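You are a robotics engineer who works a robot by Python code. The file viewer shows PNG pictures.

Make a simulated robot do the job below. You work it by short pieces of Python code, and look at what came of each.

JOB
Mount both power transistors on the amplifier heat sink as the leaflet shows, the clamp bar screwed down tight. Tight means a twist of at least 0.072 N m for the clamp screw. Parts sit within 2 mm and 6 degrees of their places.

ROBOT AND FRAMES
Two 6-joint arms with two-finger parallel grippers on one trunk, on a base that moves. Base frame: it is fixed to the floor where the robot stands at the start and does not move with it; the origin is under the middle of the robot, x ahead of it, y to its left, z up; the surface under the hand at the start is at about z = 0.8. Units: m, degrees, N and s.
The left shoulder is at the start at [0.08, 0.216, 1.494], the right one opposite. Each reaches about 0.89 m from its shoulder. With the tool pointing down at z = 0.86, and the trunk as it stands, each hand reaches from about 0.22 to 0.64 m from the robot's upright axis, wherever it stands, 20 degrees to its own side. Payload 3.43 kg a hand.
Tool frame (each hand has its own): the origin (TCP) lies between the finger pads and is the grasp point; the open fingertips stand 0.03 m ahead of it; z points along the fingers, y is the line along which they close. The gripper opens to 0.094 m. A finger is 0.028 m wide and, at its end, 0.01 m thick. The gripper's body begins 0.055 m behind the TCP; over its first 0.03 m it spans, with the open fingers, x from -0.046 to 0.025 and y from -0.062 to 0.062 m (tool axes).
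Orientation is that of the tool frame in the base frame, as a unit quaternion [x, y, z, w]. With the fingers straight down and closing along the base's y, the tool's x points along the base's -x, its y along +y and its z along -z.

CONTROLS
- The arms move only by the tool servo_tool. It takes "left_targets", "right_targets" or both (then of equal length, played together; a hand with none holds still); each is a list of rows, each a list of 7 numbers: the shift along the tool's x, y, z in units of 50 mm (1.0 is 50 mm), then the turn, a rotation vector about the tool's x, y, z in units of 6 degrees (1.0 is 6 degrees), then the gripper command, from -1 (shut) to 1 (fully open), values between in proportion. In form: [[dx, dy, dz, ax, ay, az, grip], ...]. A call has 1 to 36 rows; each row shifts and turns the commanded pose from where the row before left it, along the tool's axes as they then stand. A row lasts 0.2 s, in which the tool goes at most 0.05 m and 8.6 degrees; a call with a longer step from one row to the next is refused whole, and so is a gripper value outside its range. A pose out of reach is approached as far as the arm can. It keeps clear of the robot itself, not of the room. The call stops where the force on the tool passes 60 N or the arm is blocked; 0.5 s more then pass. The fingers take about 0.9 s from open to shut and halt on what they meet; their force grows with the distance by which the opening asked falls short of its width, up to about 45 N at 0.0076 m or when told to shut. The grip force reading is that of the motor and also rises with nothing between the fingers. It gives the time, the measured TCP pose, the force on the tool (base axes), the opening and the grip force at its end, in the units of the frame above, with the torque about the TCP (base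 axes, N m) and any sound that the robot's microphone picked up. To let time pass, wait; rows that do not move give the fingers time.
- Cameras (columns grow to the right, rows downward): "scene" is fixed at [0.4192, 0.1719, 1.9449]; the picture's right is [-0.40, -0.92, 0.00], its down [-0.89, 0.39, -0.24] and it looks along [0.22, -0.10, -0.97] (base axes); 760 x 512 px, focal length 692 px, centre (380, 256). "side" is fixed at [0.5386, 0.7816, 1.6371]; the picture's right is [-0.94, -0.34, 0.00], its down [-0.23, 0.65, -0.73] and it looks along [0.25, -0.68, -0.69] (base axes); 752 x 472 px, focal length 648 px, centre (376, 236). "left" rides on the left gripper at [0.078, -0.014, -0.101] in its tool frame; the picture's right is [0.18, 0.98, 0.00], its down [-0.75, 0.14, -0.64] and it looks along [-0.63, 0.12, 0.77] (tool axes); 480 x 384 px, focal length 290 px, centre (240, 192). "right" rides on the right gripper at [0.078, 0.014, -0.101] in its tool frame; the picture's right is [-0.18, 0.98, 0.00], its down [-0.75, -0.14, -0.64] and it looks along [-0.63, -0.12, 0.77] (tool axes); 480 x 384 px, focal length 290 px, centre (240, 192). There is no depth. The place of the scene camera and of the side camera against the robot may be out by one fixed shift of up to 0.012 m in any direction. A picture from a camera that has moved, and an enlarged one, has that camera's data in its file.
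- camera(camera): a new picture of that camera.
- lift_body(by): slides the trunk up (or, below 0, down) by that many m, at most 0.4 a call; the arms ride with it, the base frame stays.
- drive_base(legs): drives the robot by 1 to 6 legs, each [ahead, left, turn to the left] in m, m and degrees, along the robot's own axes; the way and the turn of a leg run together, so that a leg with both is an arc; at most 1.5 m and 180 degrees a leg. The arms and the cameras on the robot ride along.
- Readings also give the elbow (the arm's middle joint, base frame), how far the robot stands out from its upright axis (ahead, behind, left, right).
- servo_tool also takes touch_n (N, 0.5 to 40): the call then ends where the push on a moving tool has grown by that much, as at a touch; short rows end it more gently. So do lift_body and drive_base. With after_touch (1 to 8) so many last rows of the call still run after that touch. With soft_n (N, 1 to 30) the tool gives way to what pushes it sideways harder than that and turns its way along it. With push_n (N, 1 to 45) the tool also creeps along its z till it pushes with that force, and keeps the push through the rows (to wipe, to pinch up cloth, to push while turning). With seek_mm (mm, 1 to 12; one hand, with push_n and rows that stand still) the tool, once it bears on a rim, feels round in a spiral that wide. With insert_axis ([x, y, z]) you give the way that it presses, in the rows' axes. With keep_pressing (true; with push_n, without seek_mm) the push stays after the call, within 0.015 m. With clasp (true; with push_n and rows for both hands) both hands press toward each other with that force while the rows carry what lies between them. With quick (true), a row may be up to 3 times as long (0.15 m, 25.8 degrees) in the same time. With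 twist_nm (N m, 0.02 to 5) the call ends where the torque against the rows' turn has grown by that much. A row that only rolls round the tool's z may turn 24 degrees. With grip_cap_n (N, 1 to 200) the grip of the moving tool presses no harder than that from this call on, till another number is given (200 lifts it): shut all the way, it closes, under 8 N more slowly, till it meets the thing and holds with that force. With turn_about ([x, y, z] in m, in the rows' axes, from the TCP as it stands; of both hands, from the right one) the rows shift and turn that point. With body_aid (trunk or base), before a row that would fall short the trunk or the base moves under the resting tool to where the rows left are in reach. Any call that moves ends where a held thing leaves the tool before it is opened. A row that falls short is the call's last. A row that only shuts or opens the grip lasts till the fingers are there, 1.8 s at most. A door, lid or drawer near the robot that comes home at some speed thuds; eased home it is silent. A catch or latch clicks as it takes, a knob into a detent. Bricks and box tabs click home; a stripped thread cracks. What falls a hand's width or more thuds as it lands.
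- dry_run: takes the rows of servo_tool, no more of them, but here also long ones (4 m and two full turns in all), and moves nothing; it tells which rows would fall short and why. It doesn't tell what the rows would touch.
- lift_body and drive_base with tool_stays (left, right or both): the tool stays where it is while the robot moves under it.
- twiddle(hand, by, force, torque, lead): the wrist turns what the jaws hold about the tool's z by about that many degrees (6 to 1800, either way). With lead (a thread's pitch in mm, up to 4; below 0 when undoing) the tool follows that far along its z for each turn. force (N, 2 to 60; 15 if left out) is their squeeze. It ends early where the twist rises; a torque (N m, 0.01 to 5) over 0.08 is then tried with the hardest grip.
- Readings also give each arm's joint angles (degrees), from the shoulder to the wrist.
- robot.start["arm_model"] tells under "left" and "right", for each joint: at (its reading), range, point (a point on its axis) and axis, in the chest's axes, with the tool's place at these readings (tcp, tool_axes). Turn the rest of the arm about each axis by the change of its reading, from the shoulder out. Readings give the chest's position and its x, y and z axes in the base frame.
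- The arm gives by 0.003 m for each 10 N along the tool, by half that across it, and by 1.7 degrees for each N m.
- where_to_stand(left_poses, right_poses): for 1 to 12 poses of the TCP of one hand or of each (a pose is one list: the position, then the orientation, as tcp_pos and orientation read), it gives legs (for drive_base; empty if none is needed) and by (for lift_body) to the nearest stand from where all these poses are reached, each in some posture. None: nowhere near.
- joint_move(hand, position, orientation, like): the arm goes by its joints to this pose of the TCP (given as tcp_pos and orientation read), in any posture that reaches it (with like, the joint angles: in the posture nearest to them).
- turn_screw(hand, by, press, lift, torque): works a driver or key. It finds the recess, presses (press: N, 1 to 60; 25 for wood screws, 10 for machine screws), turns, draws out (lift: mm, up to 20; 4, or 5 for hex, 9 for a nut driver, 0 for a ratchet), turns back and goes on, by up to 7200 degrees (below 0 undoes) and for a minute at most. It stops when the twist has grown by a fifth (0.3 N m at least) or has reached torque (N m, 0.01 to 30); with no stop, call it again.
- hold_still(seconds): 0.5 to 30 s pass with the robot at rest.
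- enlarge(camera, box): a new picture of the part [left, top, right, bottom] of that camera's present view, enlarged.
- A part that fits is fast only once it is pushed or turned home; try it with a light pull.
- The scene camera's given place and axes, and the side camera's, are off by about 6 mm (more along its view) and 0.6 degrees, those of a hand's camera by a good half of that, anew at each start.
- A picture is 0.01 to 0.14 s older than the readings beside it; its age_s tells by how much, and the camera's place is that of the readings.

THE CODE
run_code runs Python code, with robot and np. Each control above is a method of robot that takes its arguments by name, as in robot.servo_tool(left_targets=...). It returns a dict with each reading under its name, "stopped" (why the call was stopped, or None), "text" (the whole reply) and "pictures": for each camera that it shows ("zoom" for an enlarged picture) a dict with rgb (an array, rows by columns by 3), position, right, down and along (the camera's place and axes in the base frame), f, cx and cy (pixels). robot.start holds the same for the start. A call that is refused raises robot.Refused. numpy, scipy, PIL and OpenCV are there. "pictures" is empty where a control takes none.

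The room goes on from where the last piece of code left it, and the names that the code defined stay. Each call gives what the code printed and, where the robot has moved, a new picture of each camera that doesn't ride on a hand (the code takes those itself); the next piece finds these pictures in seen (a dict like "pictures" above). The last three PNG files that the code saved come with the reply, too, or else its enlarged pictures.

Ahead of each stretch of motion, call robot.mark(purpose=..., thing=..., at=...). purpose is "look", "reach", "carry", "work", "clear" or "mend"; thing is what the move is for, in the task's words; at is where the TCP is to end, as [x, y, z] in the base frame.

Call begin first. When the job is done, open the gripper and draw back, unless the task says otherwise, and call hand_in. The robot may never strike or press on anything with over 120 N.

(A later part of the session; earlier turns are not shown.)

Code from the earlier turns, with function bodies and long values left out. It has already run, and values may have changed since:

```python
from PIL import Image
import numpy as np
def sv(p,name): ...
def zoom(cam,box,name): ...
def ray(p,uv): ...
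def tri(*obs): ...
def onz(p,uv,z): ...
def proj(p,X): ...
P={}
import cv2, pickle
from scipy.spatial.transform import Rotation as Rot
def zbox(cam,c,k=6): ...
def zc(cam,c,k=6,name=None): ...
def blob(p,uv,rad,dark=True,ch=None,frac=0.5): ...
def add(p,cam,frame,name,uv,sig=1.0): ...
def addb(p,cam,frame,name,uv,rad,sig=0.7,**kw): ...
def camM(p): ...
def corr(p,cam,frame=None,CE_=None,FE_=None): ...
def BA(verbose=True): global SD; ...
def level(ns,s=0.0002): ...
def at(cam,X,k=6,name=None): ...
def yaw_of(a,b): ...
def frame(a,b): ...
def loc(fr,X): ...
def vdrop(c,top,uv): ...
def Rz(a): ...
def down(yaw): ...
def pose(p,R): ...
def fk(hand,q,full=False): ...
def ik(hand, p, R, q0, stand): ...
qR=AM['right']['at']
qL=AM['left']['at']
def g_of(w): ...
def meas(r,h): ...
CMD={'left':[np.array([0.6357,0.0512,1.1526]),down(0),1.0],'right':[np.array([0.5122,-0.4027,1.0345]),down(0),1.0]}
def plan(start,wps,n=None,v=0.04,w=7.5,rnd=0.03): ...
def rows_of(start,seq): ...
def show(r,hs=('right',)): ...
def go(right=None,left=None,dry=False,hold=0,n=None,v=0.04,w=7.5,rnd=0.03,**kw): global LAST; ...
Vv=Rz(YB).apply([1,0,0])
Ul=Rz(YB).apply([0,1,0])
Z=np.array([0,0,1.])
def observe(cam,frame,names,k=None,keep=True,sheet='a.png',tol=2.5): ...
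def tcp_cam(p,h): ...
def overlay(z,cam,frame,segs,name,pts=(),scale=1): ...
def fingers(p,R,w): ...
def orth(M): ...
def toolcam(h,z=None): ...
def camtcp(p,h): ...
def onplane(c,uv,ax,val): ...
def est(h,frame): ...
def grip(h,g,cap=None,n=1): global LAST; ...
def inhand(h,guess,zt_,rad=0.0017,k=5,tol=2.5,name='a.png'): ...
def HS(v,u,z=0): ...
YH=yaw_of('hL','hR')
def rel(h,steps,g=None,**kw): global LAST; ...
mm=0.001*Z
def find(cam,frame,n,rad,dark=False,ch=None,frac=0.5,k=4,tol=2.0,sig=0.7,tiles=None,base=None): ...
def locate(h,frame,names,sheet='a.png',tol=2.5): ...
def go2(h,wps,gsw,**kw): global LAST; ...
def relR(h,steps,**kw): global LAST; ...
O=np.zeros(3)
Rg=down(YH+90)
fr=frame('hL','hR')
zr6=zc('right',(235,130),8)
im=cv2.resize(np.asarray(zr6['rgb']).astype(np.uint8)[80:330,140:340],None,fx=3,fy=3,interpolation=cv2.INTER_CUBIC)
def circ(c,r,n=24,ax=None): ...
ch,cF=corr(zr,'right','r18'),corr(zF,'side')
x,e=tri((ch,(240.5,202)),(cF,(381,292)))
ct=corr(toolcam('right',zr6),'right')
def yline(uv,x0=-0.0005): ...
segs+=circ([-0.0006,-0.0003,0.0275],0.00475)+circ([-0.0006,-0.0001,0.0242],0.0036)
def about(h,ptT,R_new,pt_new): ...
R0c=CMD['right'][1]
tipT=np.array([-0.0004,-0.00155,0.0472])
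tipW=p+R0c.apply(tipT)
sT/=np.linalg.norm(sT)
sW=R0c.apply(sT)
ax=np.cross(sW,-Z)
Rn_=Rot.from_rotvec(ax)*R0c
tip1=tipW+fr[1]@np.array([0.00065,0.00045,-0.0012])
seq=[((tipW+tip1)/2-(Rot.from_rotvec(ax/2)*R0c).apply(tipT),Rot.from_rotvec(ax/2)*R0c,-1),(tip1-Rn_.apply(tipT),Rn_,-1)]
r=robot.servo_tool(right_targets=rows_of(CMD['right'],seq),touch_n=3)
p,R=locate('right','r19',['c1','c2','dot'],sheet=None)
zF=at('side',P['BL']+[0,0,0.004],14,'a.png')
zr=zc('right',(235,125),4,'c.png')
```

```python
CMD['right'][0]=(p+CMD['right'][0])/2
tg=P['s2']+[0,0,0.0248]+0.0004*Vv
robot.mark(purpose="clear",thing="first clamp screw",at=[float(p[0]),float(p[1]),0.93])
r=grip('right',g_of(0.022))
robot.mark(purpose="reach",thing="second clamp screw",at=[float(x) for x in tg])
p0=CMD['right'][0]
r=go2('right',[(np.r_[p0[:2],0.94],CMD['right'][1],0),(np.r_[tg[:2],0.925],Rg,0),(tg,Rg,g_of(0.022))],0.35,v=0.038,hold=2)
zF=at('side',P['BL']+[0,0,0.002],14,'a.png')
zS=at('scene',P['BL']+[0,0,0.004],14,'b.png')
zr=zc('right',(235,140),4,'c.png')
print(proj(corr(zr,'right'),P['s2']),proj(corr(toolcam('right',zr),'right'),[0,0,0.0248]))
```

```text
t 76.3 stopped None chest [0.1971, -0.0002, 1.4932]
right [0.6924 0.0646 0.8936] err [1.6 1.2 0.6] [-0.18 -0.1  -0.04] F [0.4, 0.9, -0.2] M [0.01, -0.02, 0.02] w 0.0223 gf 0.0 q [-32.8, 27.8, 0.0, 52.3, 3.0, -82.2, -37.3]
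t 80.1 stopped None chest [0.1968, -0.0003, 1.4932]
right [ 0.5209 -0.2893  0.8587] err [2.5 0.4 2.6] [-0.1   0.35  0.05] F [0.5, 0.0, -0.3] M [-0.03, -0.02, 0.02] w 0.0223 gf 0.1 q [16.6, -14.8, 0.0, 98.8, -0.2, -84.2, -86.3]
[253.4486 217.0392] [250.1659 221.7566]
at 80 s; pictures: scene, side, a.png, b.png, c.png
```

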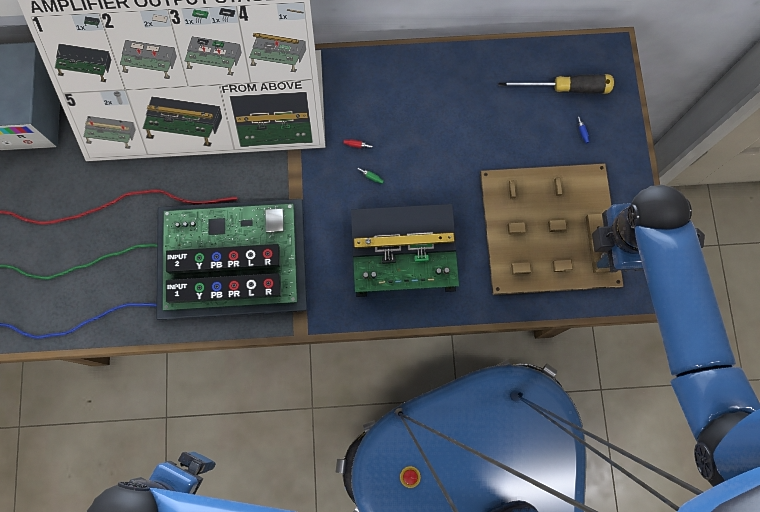

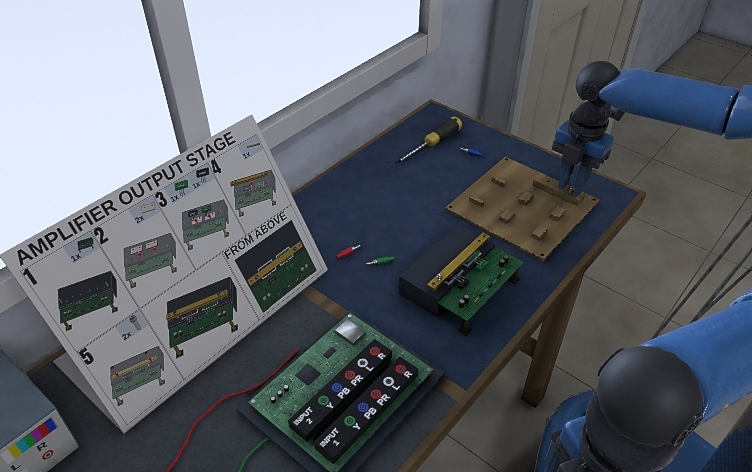

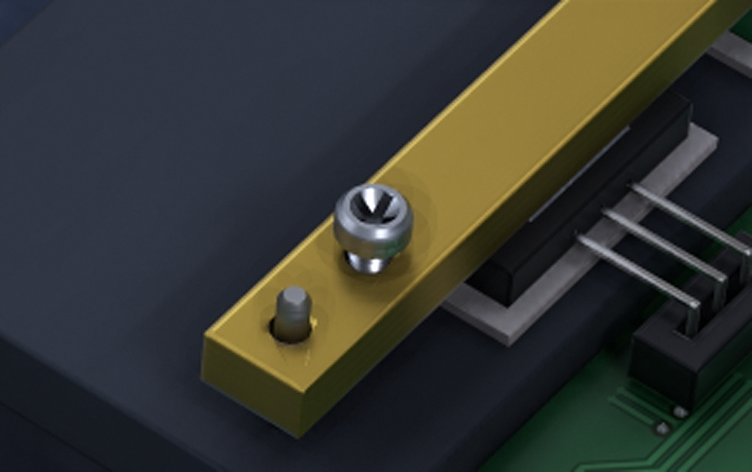

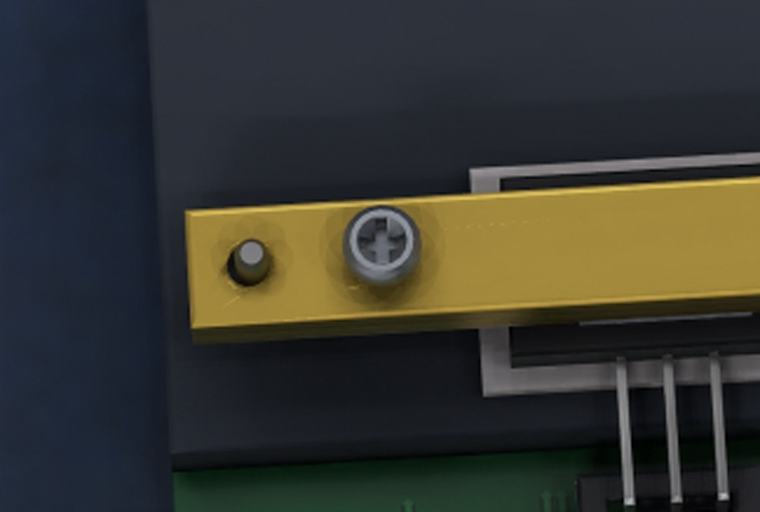

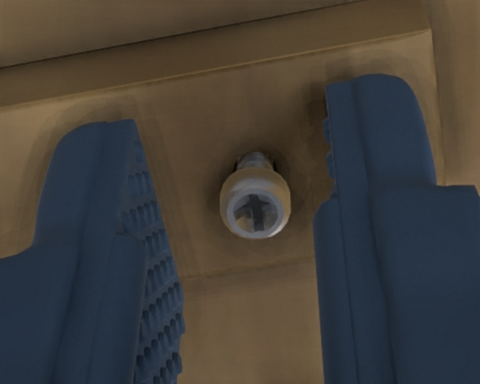

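```python
x,e=tri((corr(zS,'scene'),(382,240.5)),(corr(zF,'side'),(375,206)));print('screw L top',loc(fr,x),e);P['SL']=x
hx=onplane(corr(toolcam('right',zr),'right'),(256,214),2,0.0256);print('head in tool',hx)
Rc=CMD['right'][1]
r=rel('right',[(Rc.apply([0,hx[1],0.0007]),-1.0)]+[(O,-1.0)]*3,grip_cap_n=15)
if r['right_gripper_width']>0.011 or r['right_grip_force']<8:r=grip('right',-1,15)
assert 0.006<r['right_gripper_width']<0.011
Rp=down(YH+90)
tg=P['BR']+[0,0,0.004+0.0232]-Rp.apply([hx[0],0,0.0249])-0.0002*Ul-0.001*Vv
p0=CMD['right'][0]
robot.mark(purpose="carry",thing="second clamp screw",at=[float(x) for x in tg-[0,0,0.02]])
r=go(right=[(np.r_[p0[:2],0.945],CMD['right'][1],-1),(np.r_[tg[:2],0.945],Rp,-1),(tg,Rp,-1)],v=0.035,rnd=0.025,hold=1)
p,R=locate('right','r20',['c3','c4','dot'],sheet='b.png')
zF=at('side',P['BR']+[0,0,0.008],14,'a.png')
zr6=zc('right',(235,130),8);Image.fromarray(cv2.resize(np.asarray(zr6['rgb']).astype(np.uint8),None,fx=2,fy=2,interpolation=cv2.INTER_CUBIC)).save('c.png')
```

```text
screw L top [ 0.3 59.3 24. ] [np.float64(0.09), np.float64(0.09)]
head in tool [0.0005 0.0008 0.0256]
t 81.4 stopped None chest [0.1969, -0.0003, 1.4932]
right [ 0.5194 -0.2895  0.8565] err [ 1.8 -0.1  1.1] [-0.1   0.35  0.05] F [-0.6, 0.3, 0.6] M [-0.01, 0.01, -0.01] w 0.0084 gf 17.1 q [16.6, -14.9, 0.0, 98.7, -0.2, -84.0, -86.2]
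t 84.7 stopped None chest [0.1968, -0.0005, 1.4932]
right [ 0.6495 -0.0469  0.9126] err [ 1.5 -1.4 -0.6] [0.   0.   0.05] F [0.8, 0.0, -0.4] M [0.01, -0.01, 0.02] w 0.0081 gf 16.8 q [-24.4, 8.6, 0.0, 84.2, 0.1, -92.7, -45.2]
{'c3': np.True_, 'c4': np.True_, 'dot': np.True_}
r20 cam [ 0.6486 -0.0467  0.9133] fit [ 0.6489 -0.047   0.9125] read [0.6495, -0.0469, 0.9126] cmd [ 0.648  -0.0455  0.9132] rot err [ 0.09  0.09 -0.06]
at 85 s; pictures: scene, side, b.png, a.png, c.png
```

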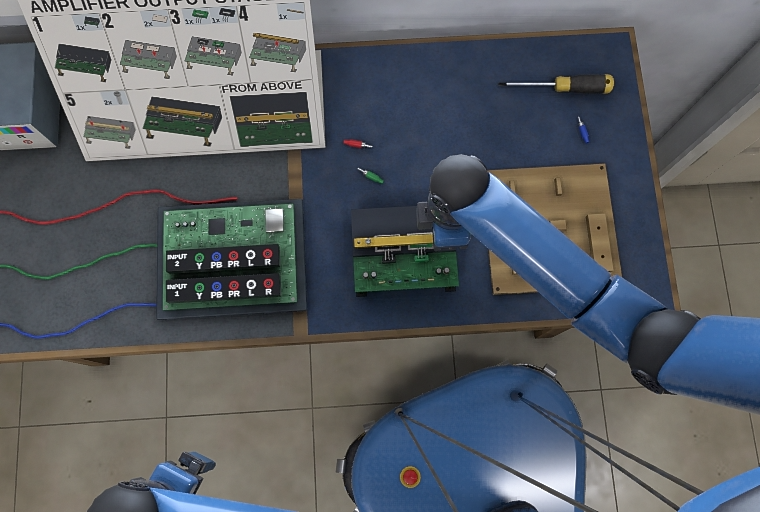

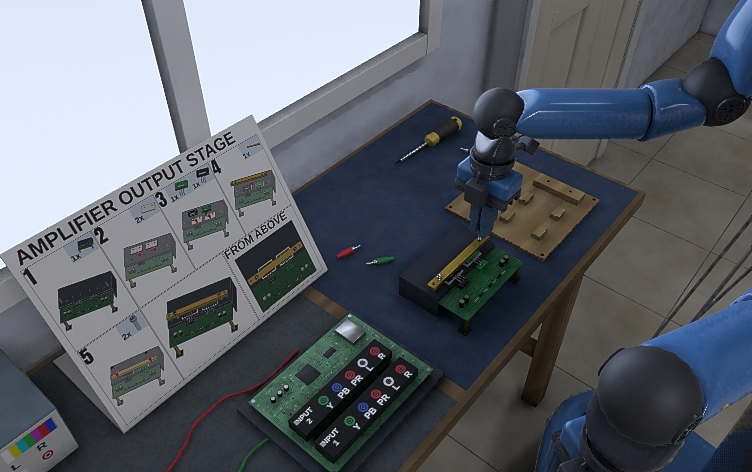

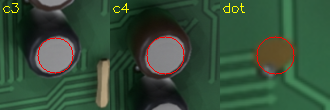

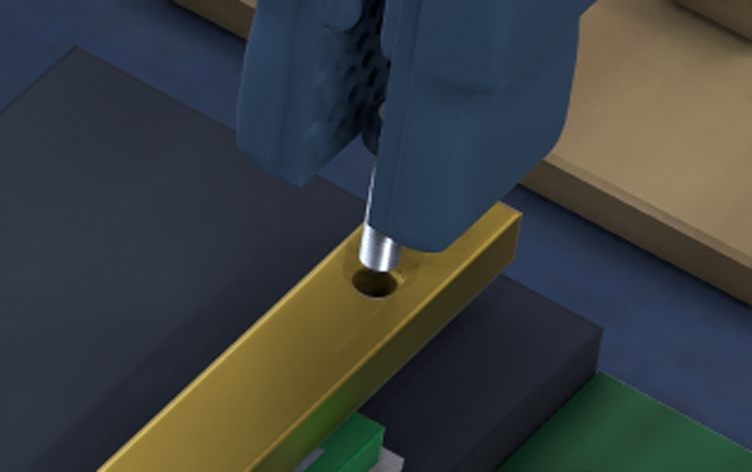

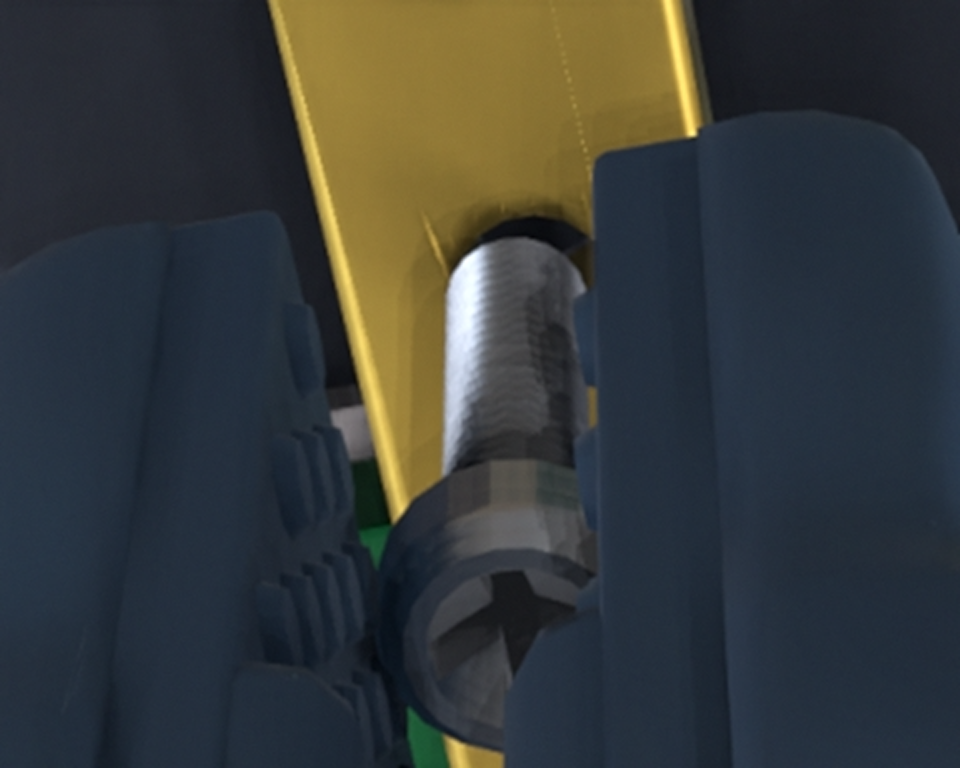

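```python
add(zr6,'right','r20','BR',(265.5,142.5),2.0);BA(False);p,R=est('right','r20');fr=frame('hL','hR')
ch,cF=corr(zr6,'right','r20'),corr(zF,'side')
x,e=tri((ch,(258,150.5)),(cF,(380,258.5)));tipT=R.inv().apply(x-p);print(loc(fr,x),e,tipT*1000,'hole',loc(fr,P['BR']),proj(ch,P['BR'])*2,proj(cF,P['BR']))
print('head',onplane(corr(toolcam('right',zr6),'right'),(512/2,650/2),2,0.0249))
overlay(zr6,'right','r20',circ(x,0.0025)+circ(P['BR'],0.00275),'a.png',scale=2)
overlay(zF,'side',0,circ(x,0.0025)+circ(P['BR'],0.00275),'b.png')
```

```text
r20 cam [ 0.6486 -0.0467  0.9133] fit [ 0.6489 -0.047   0.9125] read [0.6495, -0.0469, 0.9126] cmd [ 0.648  -0.0455  0.9132] rot err [ 0.08  0.08 -0.04]
[  0.8 -59.7  18.6] [np.float64(0.08), np.float64(0.08)] [ 0.537  -0.2222 48.5429] hole [  0.4 -58.6  15.5] [531.6795 286.7753] [375.7052 283.7507]
head [ 0.0005 -0.0002  0.0249]
at 85 s; pictures: a.png, b.png
```

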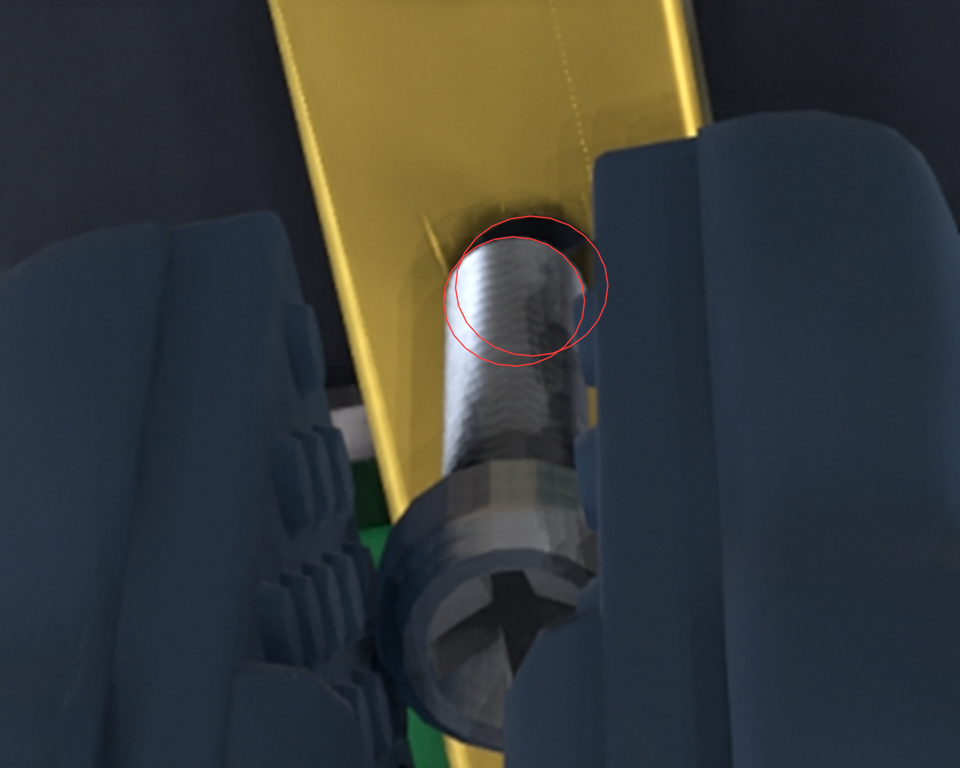

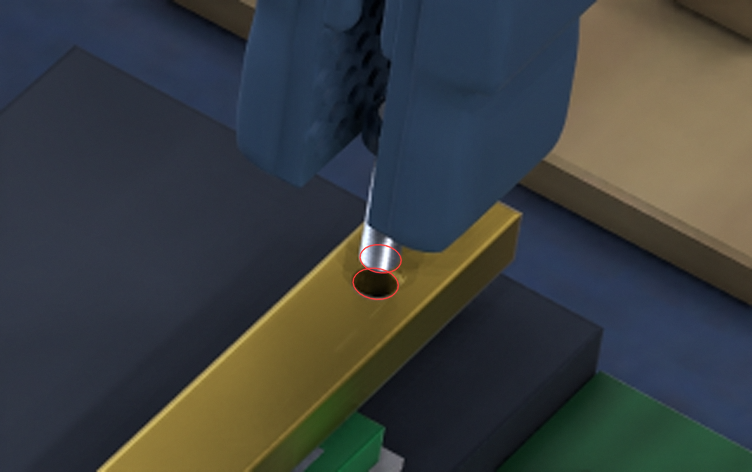

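```python
CMD['right'][0]=p.copy()
d=fr[1]@np.array([-0.0005,0.00095,0])
r=rel('right',[d-0.7*mm]+[-s*mm for s in [0.7,1.0,1.3,1.6,2,2.3,2.3,2.2,1.8,1.3,0.9,0.6]],touch_n=3)
p,R=locate('right','r21',['c3','c4','dot'],sheet=None)
print('tip',loc(fr,p+R.apply(tipT)))
zF=at('side',P['BR']+[0,0,0.004],14,'a.png')
drv=(P['drv_tip']+P['drv_hole'])/2
z2=at('scene',drv,5,'b.png');zs=at('side',drv,7,'c.png')
```

```text
t 87.4 stopped None chest [0.197, -0.0004, 1.4932]
right [ 0.6494 -0.0441  0.8962] err [0.6 1.8 2.4] [0.   0.   0.05] F [0.5, -0.2, -0.1] M [-0.04, 0.01, 0.02] w 0.0084 gf 17.0 q [-24.7, 8.9, 0.0, 80.5, 0.1, -89.4, -45.0]
{'c3': np.True_, 'c4': np.True_, 'dot': np.True_}
r21 cam [ 0.6496 -0.0455  0.8953] fit [ 0.6488 -0.0451  0.8948] read [0.6494, -0.0441, 0.8962] cmd [ 0.6488 -0.0459  0.8938] rot err [ 0.11 -0.04  0.01]
tip [  0.2 -58.    0.9]
at 87 s; pictures: scene, side, a.png, b.png, c.png
```

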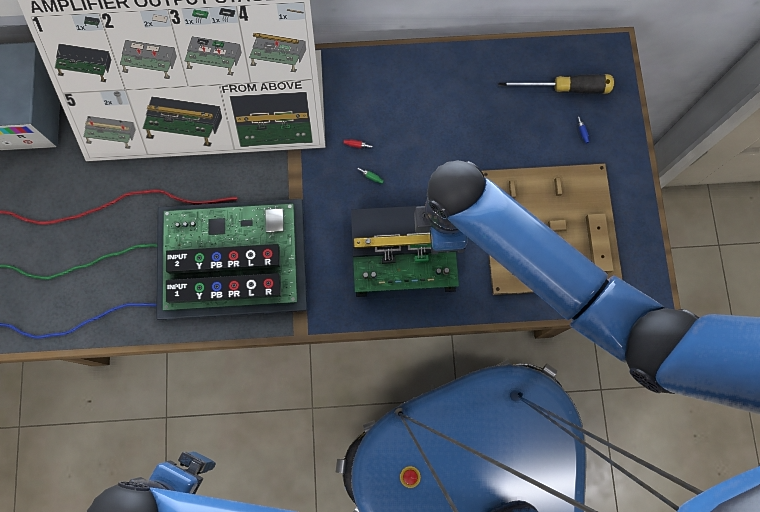

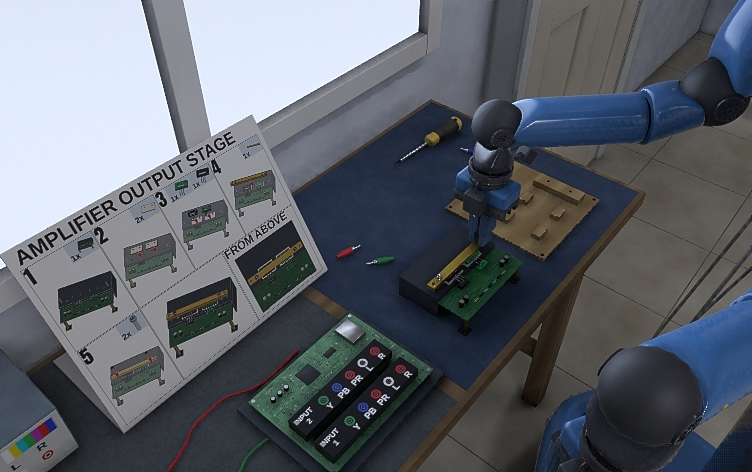

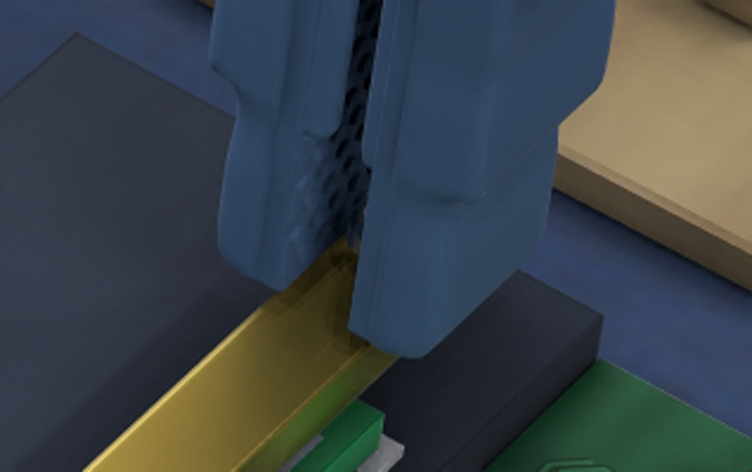

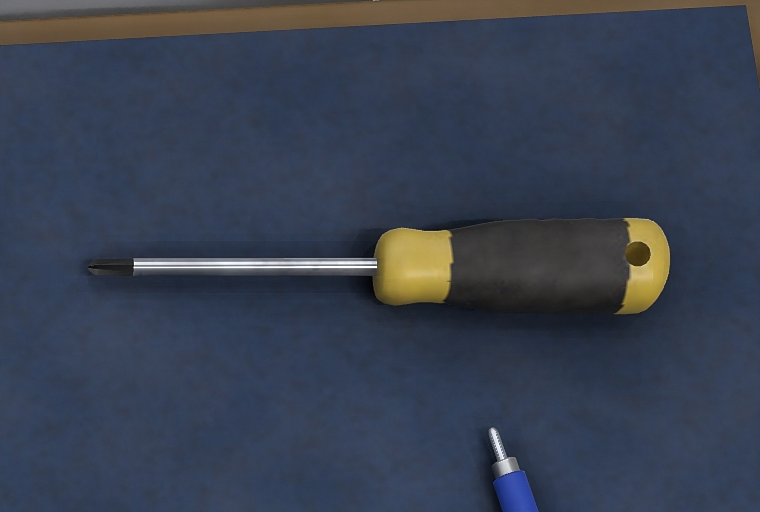

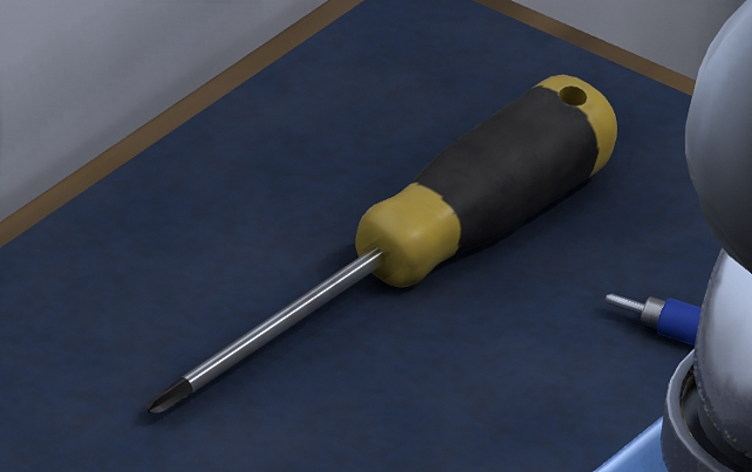

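```python
c2,cs=corr(z2,'scene'),corr(zs,'side')
D={}
for n,a,b in [('tip',(88,267.5),(149,411)),('tipend',(134,267),(189,384)),('shaft0',(376,266),(380,256)),('hole',(638,254),(573,96))]:
    x,e=tri((c2,a),(cs,b));D[n]=x;print(n,x,e)
def axis_fit(obs):
    """obs: (camera,[two points on the mid-line]); returns point, direction"""
    N=[];b=[]
    for c,(u1,u2) in obs:
        o,d1=ray(c,u1);_,d2=ray(c,u2);n=np.cross(d1,d2);n/=np.linalg.norm(n);N.append(n);b.append(n@o)
    N=np.array(N);t=np.linalg.svd(N)[2][-1];x=np.linalg.lstsq(np.vstack([N,t]),np.r_[b,0],rcond=None)[0];return x,t
def on_axis(c,uv,x,t):
    o,d=ray(c,uv);s=np.linalg.lstsq(np.stack([t,-d],1),o-x,rcond=None)[0];return x+s[0]*t
x0,t=axis_fit([(c2,[(134,267.3),(620,266)]),(cs,[(189,384),(566,132)])]);t*=np.sign(t[1])
TIP0=on_axis(c2,(87,267.5),x0,t);T0=t;print('tip',TIP0,'dir',t,np.degrees(np.arctan2(t[1],t[0])),np.degrees(np.arcsin(t[2])))
for u,a,b in [(374,266,266),(400,228,305),(435,230,302),(450,229,302),(480,222,309),(530,219,313),(620,218,314),(645,220,310),(670,266,266)]:
    X=on_axis(c2,(u,266.3),x0,t);print(u,round((TIP0-X)@t*1000,1),'dia',round((b-a)/c2['f']*((X-c2['position'])@c2['along'])*1000*0.985,1),'z',round(X[2],4))
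print('blue plug',onz(c2,(493,428),0.803),'table z',P['t1'][2]-0.008)
G0=TIP0-0.124*T0;print('grasp',G0)
for st in [(0.197,0,0,1.494),(0.21,-0.02,33,1.494),(0.205,-0.025,30,1.494),(0.21,-0.03,35,1.494)]:
    print(st,ik('right',[G0[0],G0[1],0.832],down(64.5),qR,st),[ik('left',np.r_[P[k][:2],1.06],down(-15),qL,st)[0][5].round(1) for k in['BL','BR']])
```

```text
tip [ 0.8802 -0.2746  0.804 ] [np.float64(0.1), np.float64(0.1)]
tipend [ 0.8726 -0.2891  0.806 ] [np.float64(0.34), np.float64(0.34)]
shaft0 [ 0.836  -0.3675  0.81  ] [np.float64(0.44), np.float64(0.44)]
hole [ 0.7959 -0.4457  0.8295] [np.float64(0.03), np.float64(0.03)]
tip [ 0.8807 -0.2745  0.8035] dir [ 0.4195  0.9069 -0.0395] 65.17589900137811 -2.2637860341054608
374 103.1 dia 0.0 z 0.8075
400 112.4 dia 27.4 z 0.8079
435 125.0 dia 25.6 z 0.8084
450 130.3 dia 26.0 z 0.8086
480 141.1 dia 30.9 z 0.809
530 158.9 dia 33.4 z 0.8098
620 191.0 dia 34.1 z 0.811
645 199.9 dia 31.9 z 0.8114
670 208.8 dia 0.0 z 0.8117
blue plug [ 0.7654 -0.38    0.803 ] table z 0.7984185477252901
grasp [ 0.8287 -0.3869  0.8084]
(0.197, 0, 0, 1.494) (array([ 17.2486,  45.0713,   0.    ,  12.4781,  -0.0055, -53.5604, -81.7576]), np.float64(47.05557866697471)) [np.float64(-115.0), np.float64(-115.0)]
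(0.21, -0.02, 33, 1.494) (array([ 60.8518,  30.8072,   0.    ,  34.7644,  -0.0209, -65.5898, -92.353 ]), np.float64(1.8131770831973606e-12)) [np.float64(-105.9), np.float64(-105.6)]
(0.205, -0.025, 30, 1.494) (array([ 55.703 ,  32.5492,   0.    ,  31.5982,  -0.0197, -64.1666, -90.2046]), np.float64(2.5636126719414203e-12)) [np.float64(-106.8), np.float64(-106.6)]
(0.21, -0.03, 35, 1.494) (array([ 62.7461,  28.8803,   0.    ,  38.176 ,  -0.0213, -67.074 , -92.2474]), np.float64(4.0957044812346767e-13)) [np.float64(-105.2), np.float64(-105.4)]
at 87 s; pictures: none, as the robot has not moved
```

```python
ST=(0.21,-0.025,33,1.494)
def hand_frames(Xh,phi,al,sR=0.124,sL=0.186,zR=0.0217):
    h=np.array([np.cos(np.radians(phi)),np.sin(np.radians(phi)),0]);a=np.radians(al)
    t=h*np.sin(a)-Z*np.cos(a);zr=-h*np.cos(a)-Z*np.sin(a)
    RR=Rot.from_matrix(np.stack([-t,np.cross(zr,-t),zr],1));RL=Rot.from_matrix(np.stack([zr,np.cross(t,zr),t],1))
    return (Xh-zR*zr,RR),(Xh-(sL-sR)*t,RL),t
def follow(h,start,wps,q0,st,**kw):
    seq=plan(start,wps,**kw);q=np.array(q0,float);Q=[];E=[]
    for p_,R_,g in seq:
        q,e=ik(h,p_,R_,q,st);Q.append(q);E.append(e)
    return np.array(Q),max(E)
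def world(h,q,st):return [Rz(st[2]).apply(x)+[st[0],st[1],st[3]] for x in fk(h,q,True)]
def segd(a,b,c,d):
    s=np.linspace(0,1,15)[:,None];return np.linalg.norm((a+s*(b-a))[:,None]-(c+s*(d-c))[None],axis=2).min()
qG=ik('right',[G0[0],G0[1],0.8325],down(65),qR,ST)[0]
for Xh in [(0.62,-0.02,1.0),(0.66,-0.02,1.0),(0.68,-0.08,1.0),(0.66,0.04,1.0)]:
  for phi in (-50,-70):
    for al in (30,50):
        (pr,RR),(pl,RL),t=hand_frames(np.array(Xh),phi,al)
        mid=(np.array([0.79,-0.27,0.96]),down(-20),0)
        Q,e=follow('right',[np.r_[G0[:2],0.8325],down(65),0],[(np.r_[G0[:2],0.9],down(65),0),mid,(pr,RR,0)],qG,ST,w=16,v=0.08)
        ql,el=ik('left',pl,RL,[-40,20,0,70,0,-90,0],ST);ql2,el2=ik('left',pl-0.07*t,RL,ql,ST)
        A=world('right',Q[-1],ST);B=world('left',ql,ST)
        dm=min(segd(A[i],A[j],B[k],B[l]) for i,j in[(1,3),(3,5)] for k,l in[(1,3),(3,5),(5,6)])
        print(Xh,phi,al,'R',Q[-1].round(0),round(e,1),'L',ql.round(0),round(el,1),round(ql2[5]),round(el2,1),'gap',round(dm,2))
```

```text
(0.62, -0.02, 1.0) -50 30 R [  30.   -4.    0.   94.   54. -115.   69.] 67.4 L [-50.   8.   0. 105.  16. -87. -30.] 0.0 -100 0.0 gap 0.22
(0.62, -0.02, 1.0) -50 50 R [  25.   -8.    0.  109.   38. -115.   72.] 41.3 L [-44.  -3.   0. 107.  32. -65. -43.] 0.0 -76 0.0 gap 0.24
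(0.62, -0.02, 1.0) -70 30 R [  41.  -10.    0.  103.   58. -115.   78.] 35.4 L [-46.  13.   0.  99.  25. -94. -52.] 0.0 -106 0.0 gap 0.26
(0.62, -0.02, 1.0) -70 50 R [  32.  -12.    0.  116.   41. -113.   85.] 14.9 L [-37.   6.   0.  97.  45. -81. -65.] 0.0 -92 0.0 gap 0.28
(0.66, -0.02, 1.0) -50 30 R [  31.    4.    0.   85.   54. -115.   68.] 63.5 L [-49.  14.   0.  98.  16. -86. -32.] 0.0 -98 0.0 gap 0.22
(0.66, -0.02, 1.0) -50 50 R [  26.   -1.    0.  102.   38. -115.   70.] 39.3 L [-43.   3.   0. 100.  33. -65. -44.] 0.0 -76 0.0 gap 0.24
(0.66, -0.02, 1.0) -70 30 R [  40.   -3.    0.   97.   58. -115.   79.] 31.7 L [-45.  19.   0.  90.  25. -92. -54.] 0.0 -104 0.0 gap 0.27
(0.66, -0.02, 1.0) -70 50 R [  32.   -6.    0.  110.   41. -113.   85.] 13.1 L [-37.  12.   0.  89.  46. -80. -66.] 0.0 -91 0.0 gap 0.28
(0.68, -0.08, 1.0) -50 30 R [  38.    9.    0.   75.   49. -115.   58.] 84.7 L [-55.  20.   0.  89.  14. -82. -27.] 0.0 -94 0.0 gap 0.19
(0.68, -0.08, 1.0) -50 50 R [  35.    1.    0.   97.   35. -115.   61.] 60.1 L [-50.   8.   0.  94.  28. -60. -37.] 0.0 -71 0.0 gap 0.2
(0.68, -0.08, 1.0) -70 30 R [  47.    0.    0.   91.   56. -115.   72.] 46.0 L [-51.  24.   0.  81.  23. -87. -49.] 0.0 -99 0.0 gap 0.24
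(0.68, -0.08, 1.0) -70 50 R [  41.   -4.    0.  106.   40. -115.   76.] 27.0 L [-44.  17.   0.  82.  43. -73. -62.] 0.0 -84 0.0 gap 0.26
(0.66, 0.04, 1.0) -50 30 R [  24.    6.    0.   85.   57. -115.   74.] 43.4 L [-41.  12.   0. 100.  20. -89. -39.] 0.0 -101 0.0 gap 0.25
(0.66, 0.04, 1.0) -50 50 R [  18.    2.    0.  101.   40. -115.   79.] 25.8 L [-33.   2.   0. 101.  38. -71. -52.] 0.0 -81 0.0 gap 0.27
(0.66, 0.04, 1.0) -70 30 R [  30.   -4.    0.   97.   60. -106.   85.] 19.8 L [-37.  18.   0.  92.  27. -96. -60.] 0.0 -107 0.0 gap 0.29
(0.66, 0.04, 1.0) -70 50 R [  21.   -5.    0.  109.   42. -106.   93.] 5.8 L [-29.  12.   0.  89.  48. -85. -72.] 0.0 -96 0.0 gap 0.3
at 87 s; pictures: none, as the robot has not moved
```

```python
for Xh in [(0.64,0.0,0.99),(0.68,0.0,0.99),(0.66,0.06,0.99),(0.70,0.05,0.99)]:
  for phi in (-85,-100):
    for al in (30,45):
        (pr,RR),(pl,RL),t=hand_frames(np.array(Xh),phi,al)
        mid=(np.array([0.78,-0.25,0.95]),down(-15),0)
        Q,e=follow('right',[np.r_[G0[:2],0.8325],down(65),0],[(np.r_[G0[:2],0.9],down(65),0),mid,(pr,RR,0)],qG,ST,w=16,v=0.08)
        ql,el=ik('left',pl,RL,[-40,20,0,70,0,-90,0],ST);ql2,el2=ik('left',pl-0.07*t,RL,ql,ST)
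        A=world('right',Q[-1],ST);B=world('left',ql,ST)
        dm=min(segd(A[i],A[j],B[k],B[l]) for i,j in[(1,3),(3,5)] for k,l in[(1,3),(3,5),(5,6)])
        print(Xh,phi,al,'R',Q[-1].round(0),'min j6',Q[:,5].min().round(),round(e,1),'L',ql.round(0),round(el,1),round(ql2[5]),round(el2,1),'gap',round(dm,2))
```

```text
(0.64, 0.0, 0.99) -85 30 R [  40.  -14.    0.  105.   60. -101.   85.] min j6 -115.0 4.2 L [-41.  20.   0.  87.  29. -98. -71.] 0.0 -109 0.0 gap 0.29
(0.64, 0.0, 0.99) -85 45 R [  32.  -15.    0.  115.   46. -100.   94.] min j6 -113.0 0.0 L [-34.  18.   0.  82.  45. -93. -78.] 0.0 -103 0.0 gap 0.3
(0.64, 0.0, 0.99) -100 30 R [ 41. -22.   0. 111.  60. -88.  90.] min j6 -112.0 0.0 L [ -41.   26.    0.   78.   31. -103.  -85.] 0.0 -113 0.0 gap 0.3
(0.64, 0.0, 0.99) -100 45 R [ 32. -22.   0. 120.  44. -88. 103.] min j6 -110.0 0.0 L [ -34.   26.    0.   69.   45. -100.  -92.] 0.0 -109 0.0 gap 0.3
(0.68, 0.0, 0.99) -85 30 R [  39.   -8.    0.  100.   60. -101.   86.] min j6 -115.0 0.8 L [-40.  27.   0.  76.  29. -95. -73.] 0.0 -106 0.0 gap 0.29
(0.68, 0.0, 0.99) -85 45 R [  33.   -9.    0.  109.   46. -100.   94.] min j6 -113.0 0.0 L [-34.  25.   0.  72.  45. -90. -81.] 0.0 -100 0.0 gap 0.3
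(0.68, 0.0, 0.99) -100 30 R [ 40. -16.   0. 107.  60. -88.  92.] min j6 -112.0 0.0 L [-40.  33.   0.  66.  30. -99. -88.] 0.0 -109 0.0 gap 0.3
(0.68, 0.0, 0.99) -100 45 R [ 32. -16.   0. 115.  44. -89. 104.] min j6 -110.0 0.0 L [-34.  35.   0.  55.  45. -96. -96.] 0.0 -105 0.0 gap 0.3
(0.66, 0.06, 0.99) -85 30 R [ 28. -11.   0. 103.  60. -90.  92.] min j6 -114.0 0.0 L [ -34.   23.    0.   83.   30. -100.  -77.] 0.0 -111 0.0 gap 0.3
(0.66, 0.06, 0.99) -85 45 R [ 20. -11.   0. 111.  45. -92. 102.] min j6 -112.0 0.0 L [-27.  21.   0.  77.  45. -96. -85.] 0.0 -106 0.0 gap 0.3
(0.66, 0.06, 0.99) -100 30 R [ 26. -19.   0. 109.  59. -75.  99.] min j6 -110.0 0.0 L [ -34.   28.    0.   73.   31. -105.  -92.] 0.0 -114 0.0 gap 0.3
(0.66, 0.06, 0.99) -100 45 R [ 18. -17.   0. 116.  41. -79. 114.] min j6 -109.0 0.0 L [ -28.   31.    0.   62.   44. -102.  -99.] 0.0 -111 0.0 gap 0.3
(0.7, 0.05, 0.99) -85 30 R [ 30.  -5.   0.  97.  60. -93.  91.] min j6 -113.0 0.0 L [-35.  29.   0.  72.  30. -96. -79.] 0.0 -107 0.0 gap 0.3
(0.7, 0.05, 0.99) -85 45 R [ 24.  -5.   0. 105.  45. -94. 100.] min j6 -111.0 0.0 L [-29.  29.   0.  65.  45. -92. -87.] 0.0 -102 0.0 gap 0.3
(0.7, 0.05, 0.99) -100 30 R [ 29. -13.   0. 104.  59. -79.  98.] min j6 -110.0 0.0 L [-35.  36.   0.  60.  30. -99. -94.] 0.0 -109 0.0 gap 0.3
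(0.7, 0.05, 0.99) -100 45 R [ 22. -11.   0. 111.  42. -83. 112.] min j6 -109.0 0.0 L [ -29.   40.    0.   46.   44.  -96. -103.] 0.0 -105 0.0 gap 0.3
at 87 s; pictures: none, as the robot has not moved
```

```python
T0=np.r_[np.cos(np.radians(65.0)),np.sin(np.radians(65.0)),-0.047];T0/=np.linalg.norm(T0);TIP0=np.array([0.8805,-0.2745,0.8047]);G0=TIP0-0.124*T0;print(G0)
CMD['right'][0]=(p+CMD['right'][0])/2;p0=CMD['right'][0]
hov=np.array([0.805,-0.372,0.925])
wps=[(np.r_[p0[:2],0.945],CMD['right'][1],0),(hov,down(65),g_of(0.048))]
r=go(right=wps,dry=True)
assert 'short' not in r['text']
robot.mark(purpose="clear",thing="second clamp screw",at=[float(p0[0]),float(p0[1]),0.94])
r=grip('right',g_of(0.022))
robot.mark(purpose="reach",thing="screwdriver",at=[float(G0[0]),float(G0[1]),0.8325])
r=go2('right',wps,0.35,v=0.04)
r=robot.drive_base(legs=[[0.005,-0.028,33]],tool_stays="right");LAST=r;print(r['text'])
zF=at('side',HS(0,0,0.016),7,'a.png');zS=at('scene',HS(0,0,0.016),7,'b.png')
f=robot.camera(camera='right')['pictures']['right'];sv(f,'c.png');print(camtcp(f,'right')[0],np.degrees((camtcp(f,'right')[1]*CMD['right'][1].inv()).as_rotvec()))
```

```text
[ 0.8282 -0.3868  0.8105]
13 rows: every row is in reach
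t 88.2 stopped None chest [0.1971, -0.0002, 1.4932]
right [ 0.6497 -0.0439  0.896 ] err [0.9 1.6 1.7] [0.   0.   0.05] F [-0.3, 0.0, -0.1] M [0.02, 0.03, -0.02] w 0.0221 gf 0.0 q [-24.7, 9.0, 0.0, 80.4, 0.1, -89.4, -45.0]
t 91.3 stopped None chest [0.1968, -0.0003, 1.4932]
right [ 0.8051 -0.3718  0.9266] err [0.1 0.2 1.6] [-0.16  0.04  0.09] F [-0.4, -0.3, 1.0] M [0.02, 0.04, 0.01] w 0.0482 gf 0.1 q [16.3, 36.2, 0.0, 43.8, -0.1, -80.0, -81.5]
time: 96.6
left_tcp_pos: [0.1691, 0.4728, 1.0015]
left_orientation: [-0.596, 0.803, 0.0, 0.0]
left_wrist_force: [-0.2, 0.5, -0.1]
left_moment: [0.0, 0.02, -0.02]
left_gripper_width: 0.094
left_grip_force: 0.0
left_joint angles: [54.5, -11.4, 0.0, 121.4, -0.1, -110.1, -14.7]
left_elbow: [0.158, 0.1657, 1.1306]
right_tcp_pos: [0.8076, -0.3675, 0.9253]
right_orientation: [-0.541, 0.841, 0.001, -0.002]
right_wrist_force: [0.2, 0.5, 0.0]
right_moment: [0.0, -0.01, 0.01]
right_gripper_width: 0.0482
right_grip_force: 0.1
right_joint angles: [59.7, 17.2, 0.0, 74.5, -0.3, -92.0, -91.9]
right_elbow: [0.5247, -0.2238, 1.1561]
trunk travel left (down, up): [-0.825, 0.015]
robot x, y, heading: [0.2143, -0.0262, 33.5]
stands out: [0.365, 0.379, 0.497, 0.668]
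chest position: [0.2103, -0.0261, 1.493]
chest axes: [[0.8354, 0.5496, 0.0001], [-0.5496, 0.8354, 0.0006], [0.0003, -0.0005, 1.0]]
[ 0.8073 -0.367   0.9245] [-0.2405  0.2399  0.444 ]
at 97 s; pictures: scene, side, a.png, b.png, c.png
```

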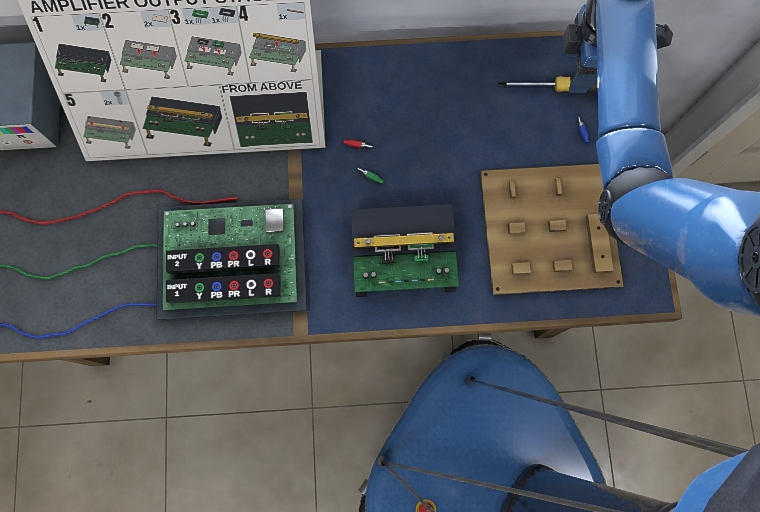

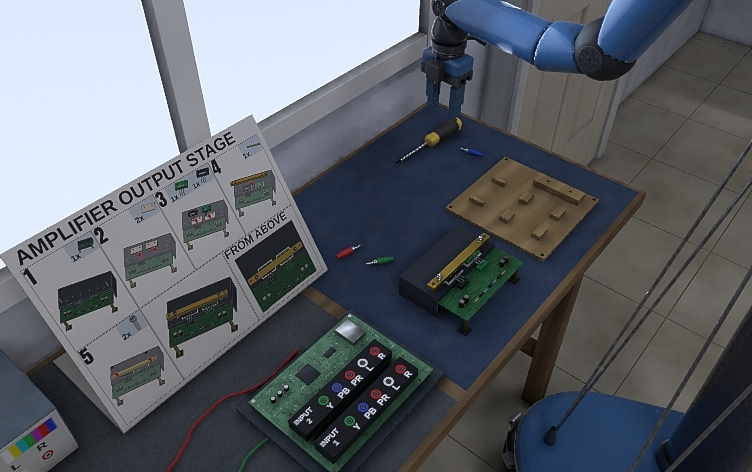

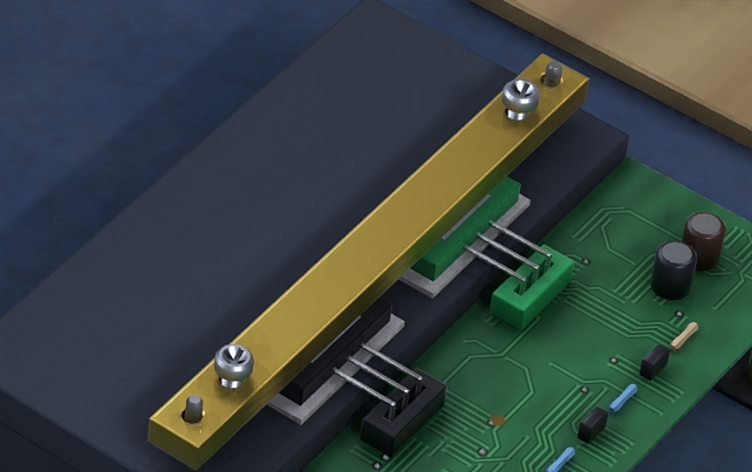

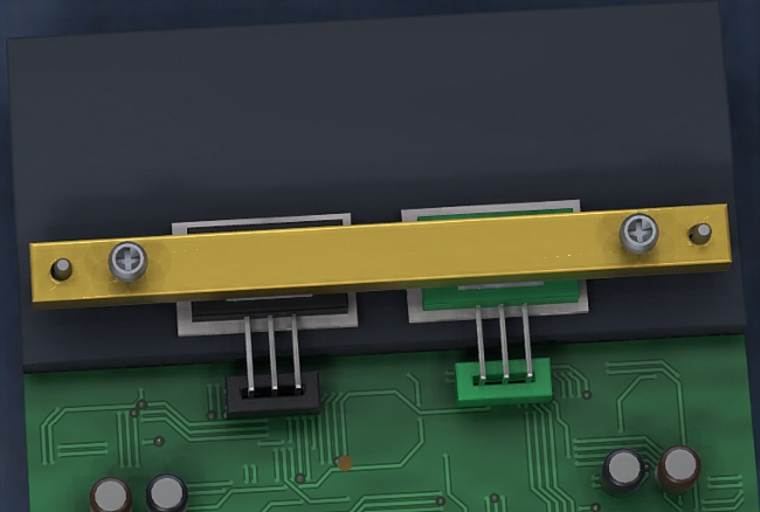

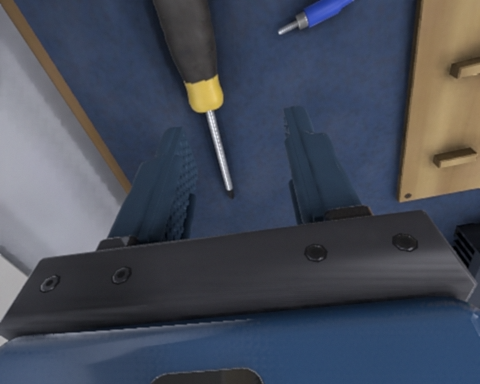

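```python
ST=(0.2103,-0.0261,33.34,1.493)
for k,a,b in [('SL',(127.5,259.5),(234.5,354.5)),('SR',(639.5,231),(521,89.5))]:
    x,e=tri((corr(zS,'scene'),a),(corr(zF,'side'),b));P[k]=x;print(k,loc(fr,x),e)
pc_,Rc_=camtcp(f,'right');pm,Rm=meas(LAST,'right')
CMD['right'][0]=(pc_+pm-[0.001,0,0.001])/2;CMD['right'][1]=Rot.concatenate([Rc_,Rm]).mean()
fl=robot.camera(camera='left')['pictures']['left'];pc_,Rc_=camtcp(fl,'left');pm,Rm=meas(LAST,'left');print(pc_,pm)
CMD['left'][0]=(pc_+pm)/2;CMD['left'][1]=Rot.concatenate([Rc_,Rm]).mean()
zr=zc('right',(215,110),2);overlay(zr,'right',None,[(TIP0,TIP0-0.209*T0)],'a.png',pts=[TIP0,TIP0-0.103*T0,G0],scale=2)
```

```text
SL [ 0.2 59.5 24.2] [np.float64(0.19), np.float64(0.19)]
SR [ -0.1 -58.6  23.5] [np.float64(0.14), np.float64(0.14)]
[0.1697 0.472  1.0004] [0.1691 0.4728 1.0015]
at 97 s; pictures: a.png
```

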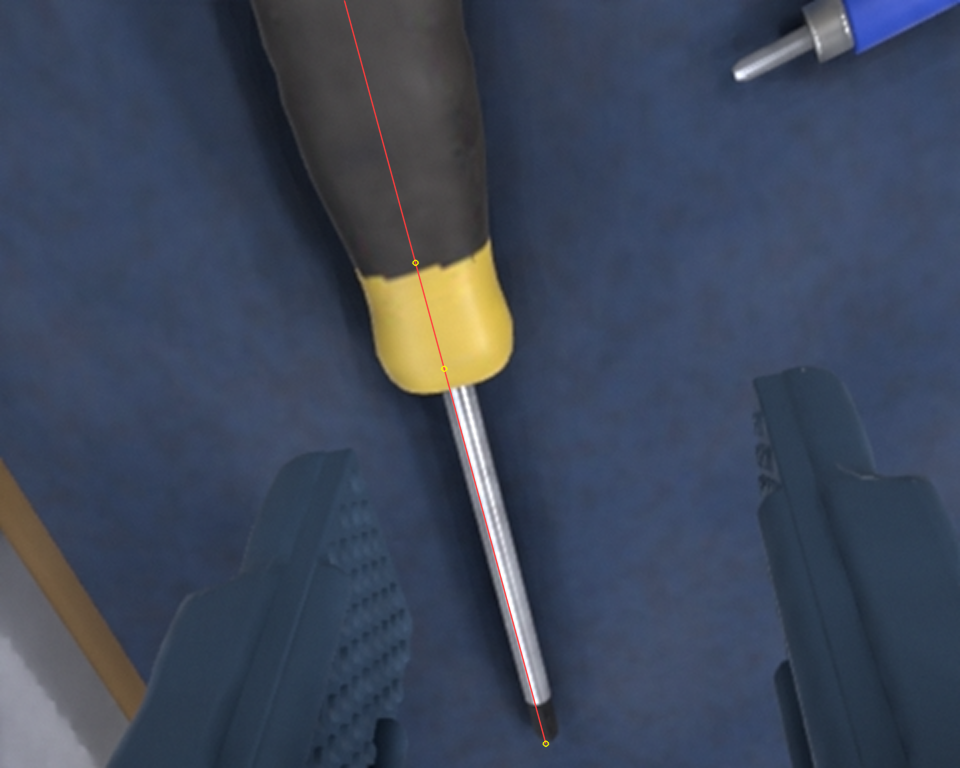

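```python
Rd=down(64.7);tg=np.r_[G0[:2],0.8325]+Rd.apply([0,0.0015,0])
r=go(right=[(tg+[0,0,0.04],Rd,g_of(0.048)),(tg,Rd,g_of(0.048))],v=0.025,hold=1)
zF=at('side',G0,8,'b.png');zr=zc('right',(240,125),1.6,'c.png')
overlay(toolcam('right',zr),'right',None,[(np.array([-0.124,0,0.0278]),np.array([0.085,0,0.018]))],'a.png',pts=[np.array([0,0,0.022])])
```

```text
t 98.1 stopped None chest [0.2099, -0.0256, 1.4932]
right [ 0.828  -0.3858  0.8321] err [ 1.2  0.3 -0.4] [-0.25  0.39  0.39] F [0.5, 0.0, 0.3] M [-0.03, -0.03, -0.01] w 0.0482 gf 0.1 q [60.7, 29.0, 0.0, 38.5, -0.3, -67.8, -92.3]
at 98 s; pictures: scene, side, b.png, c.png, a.png
```

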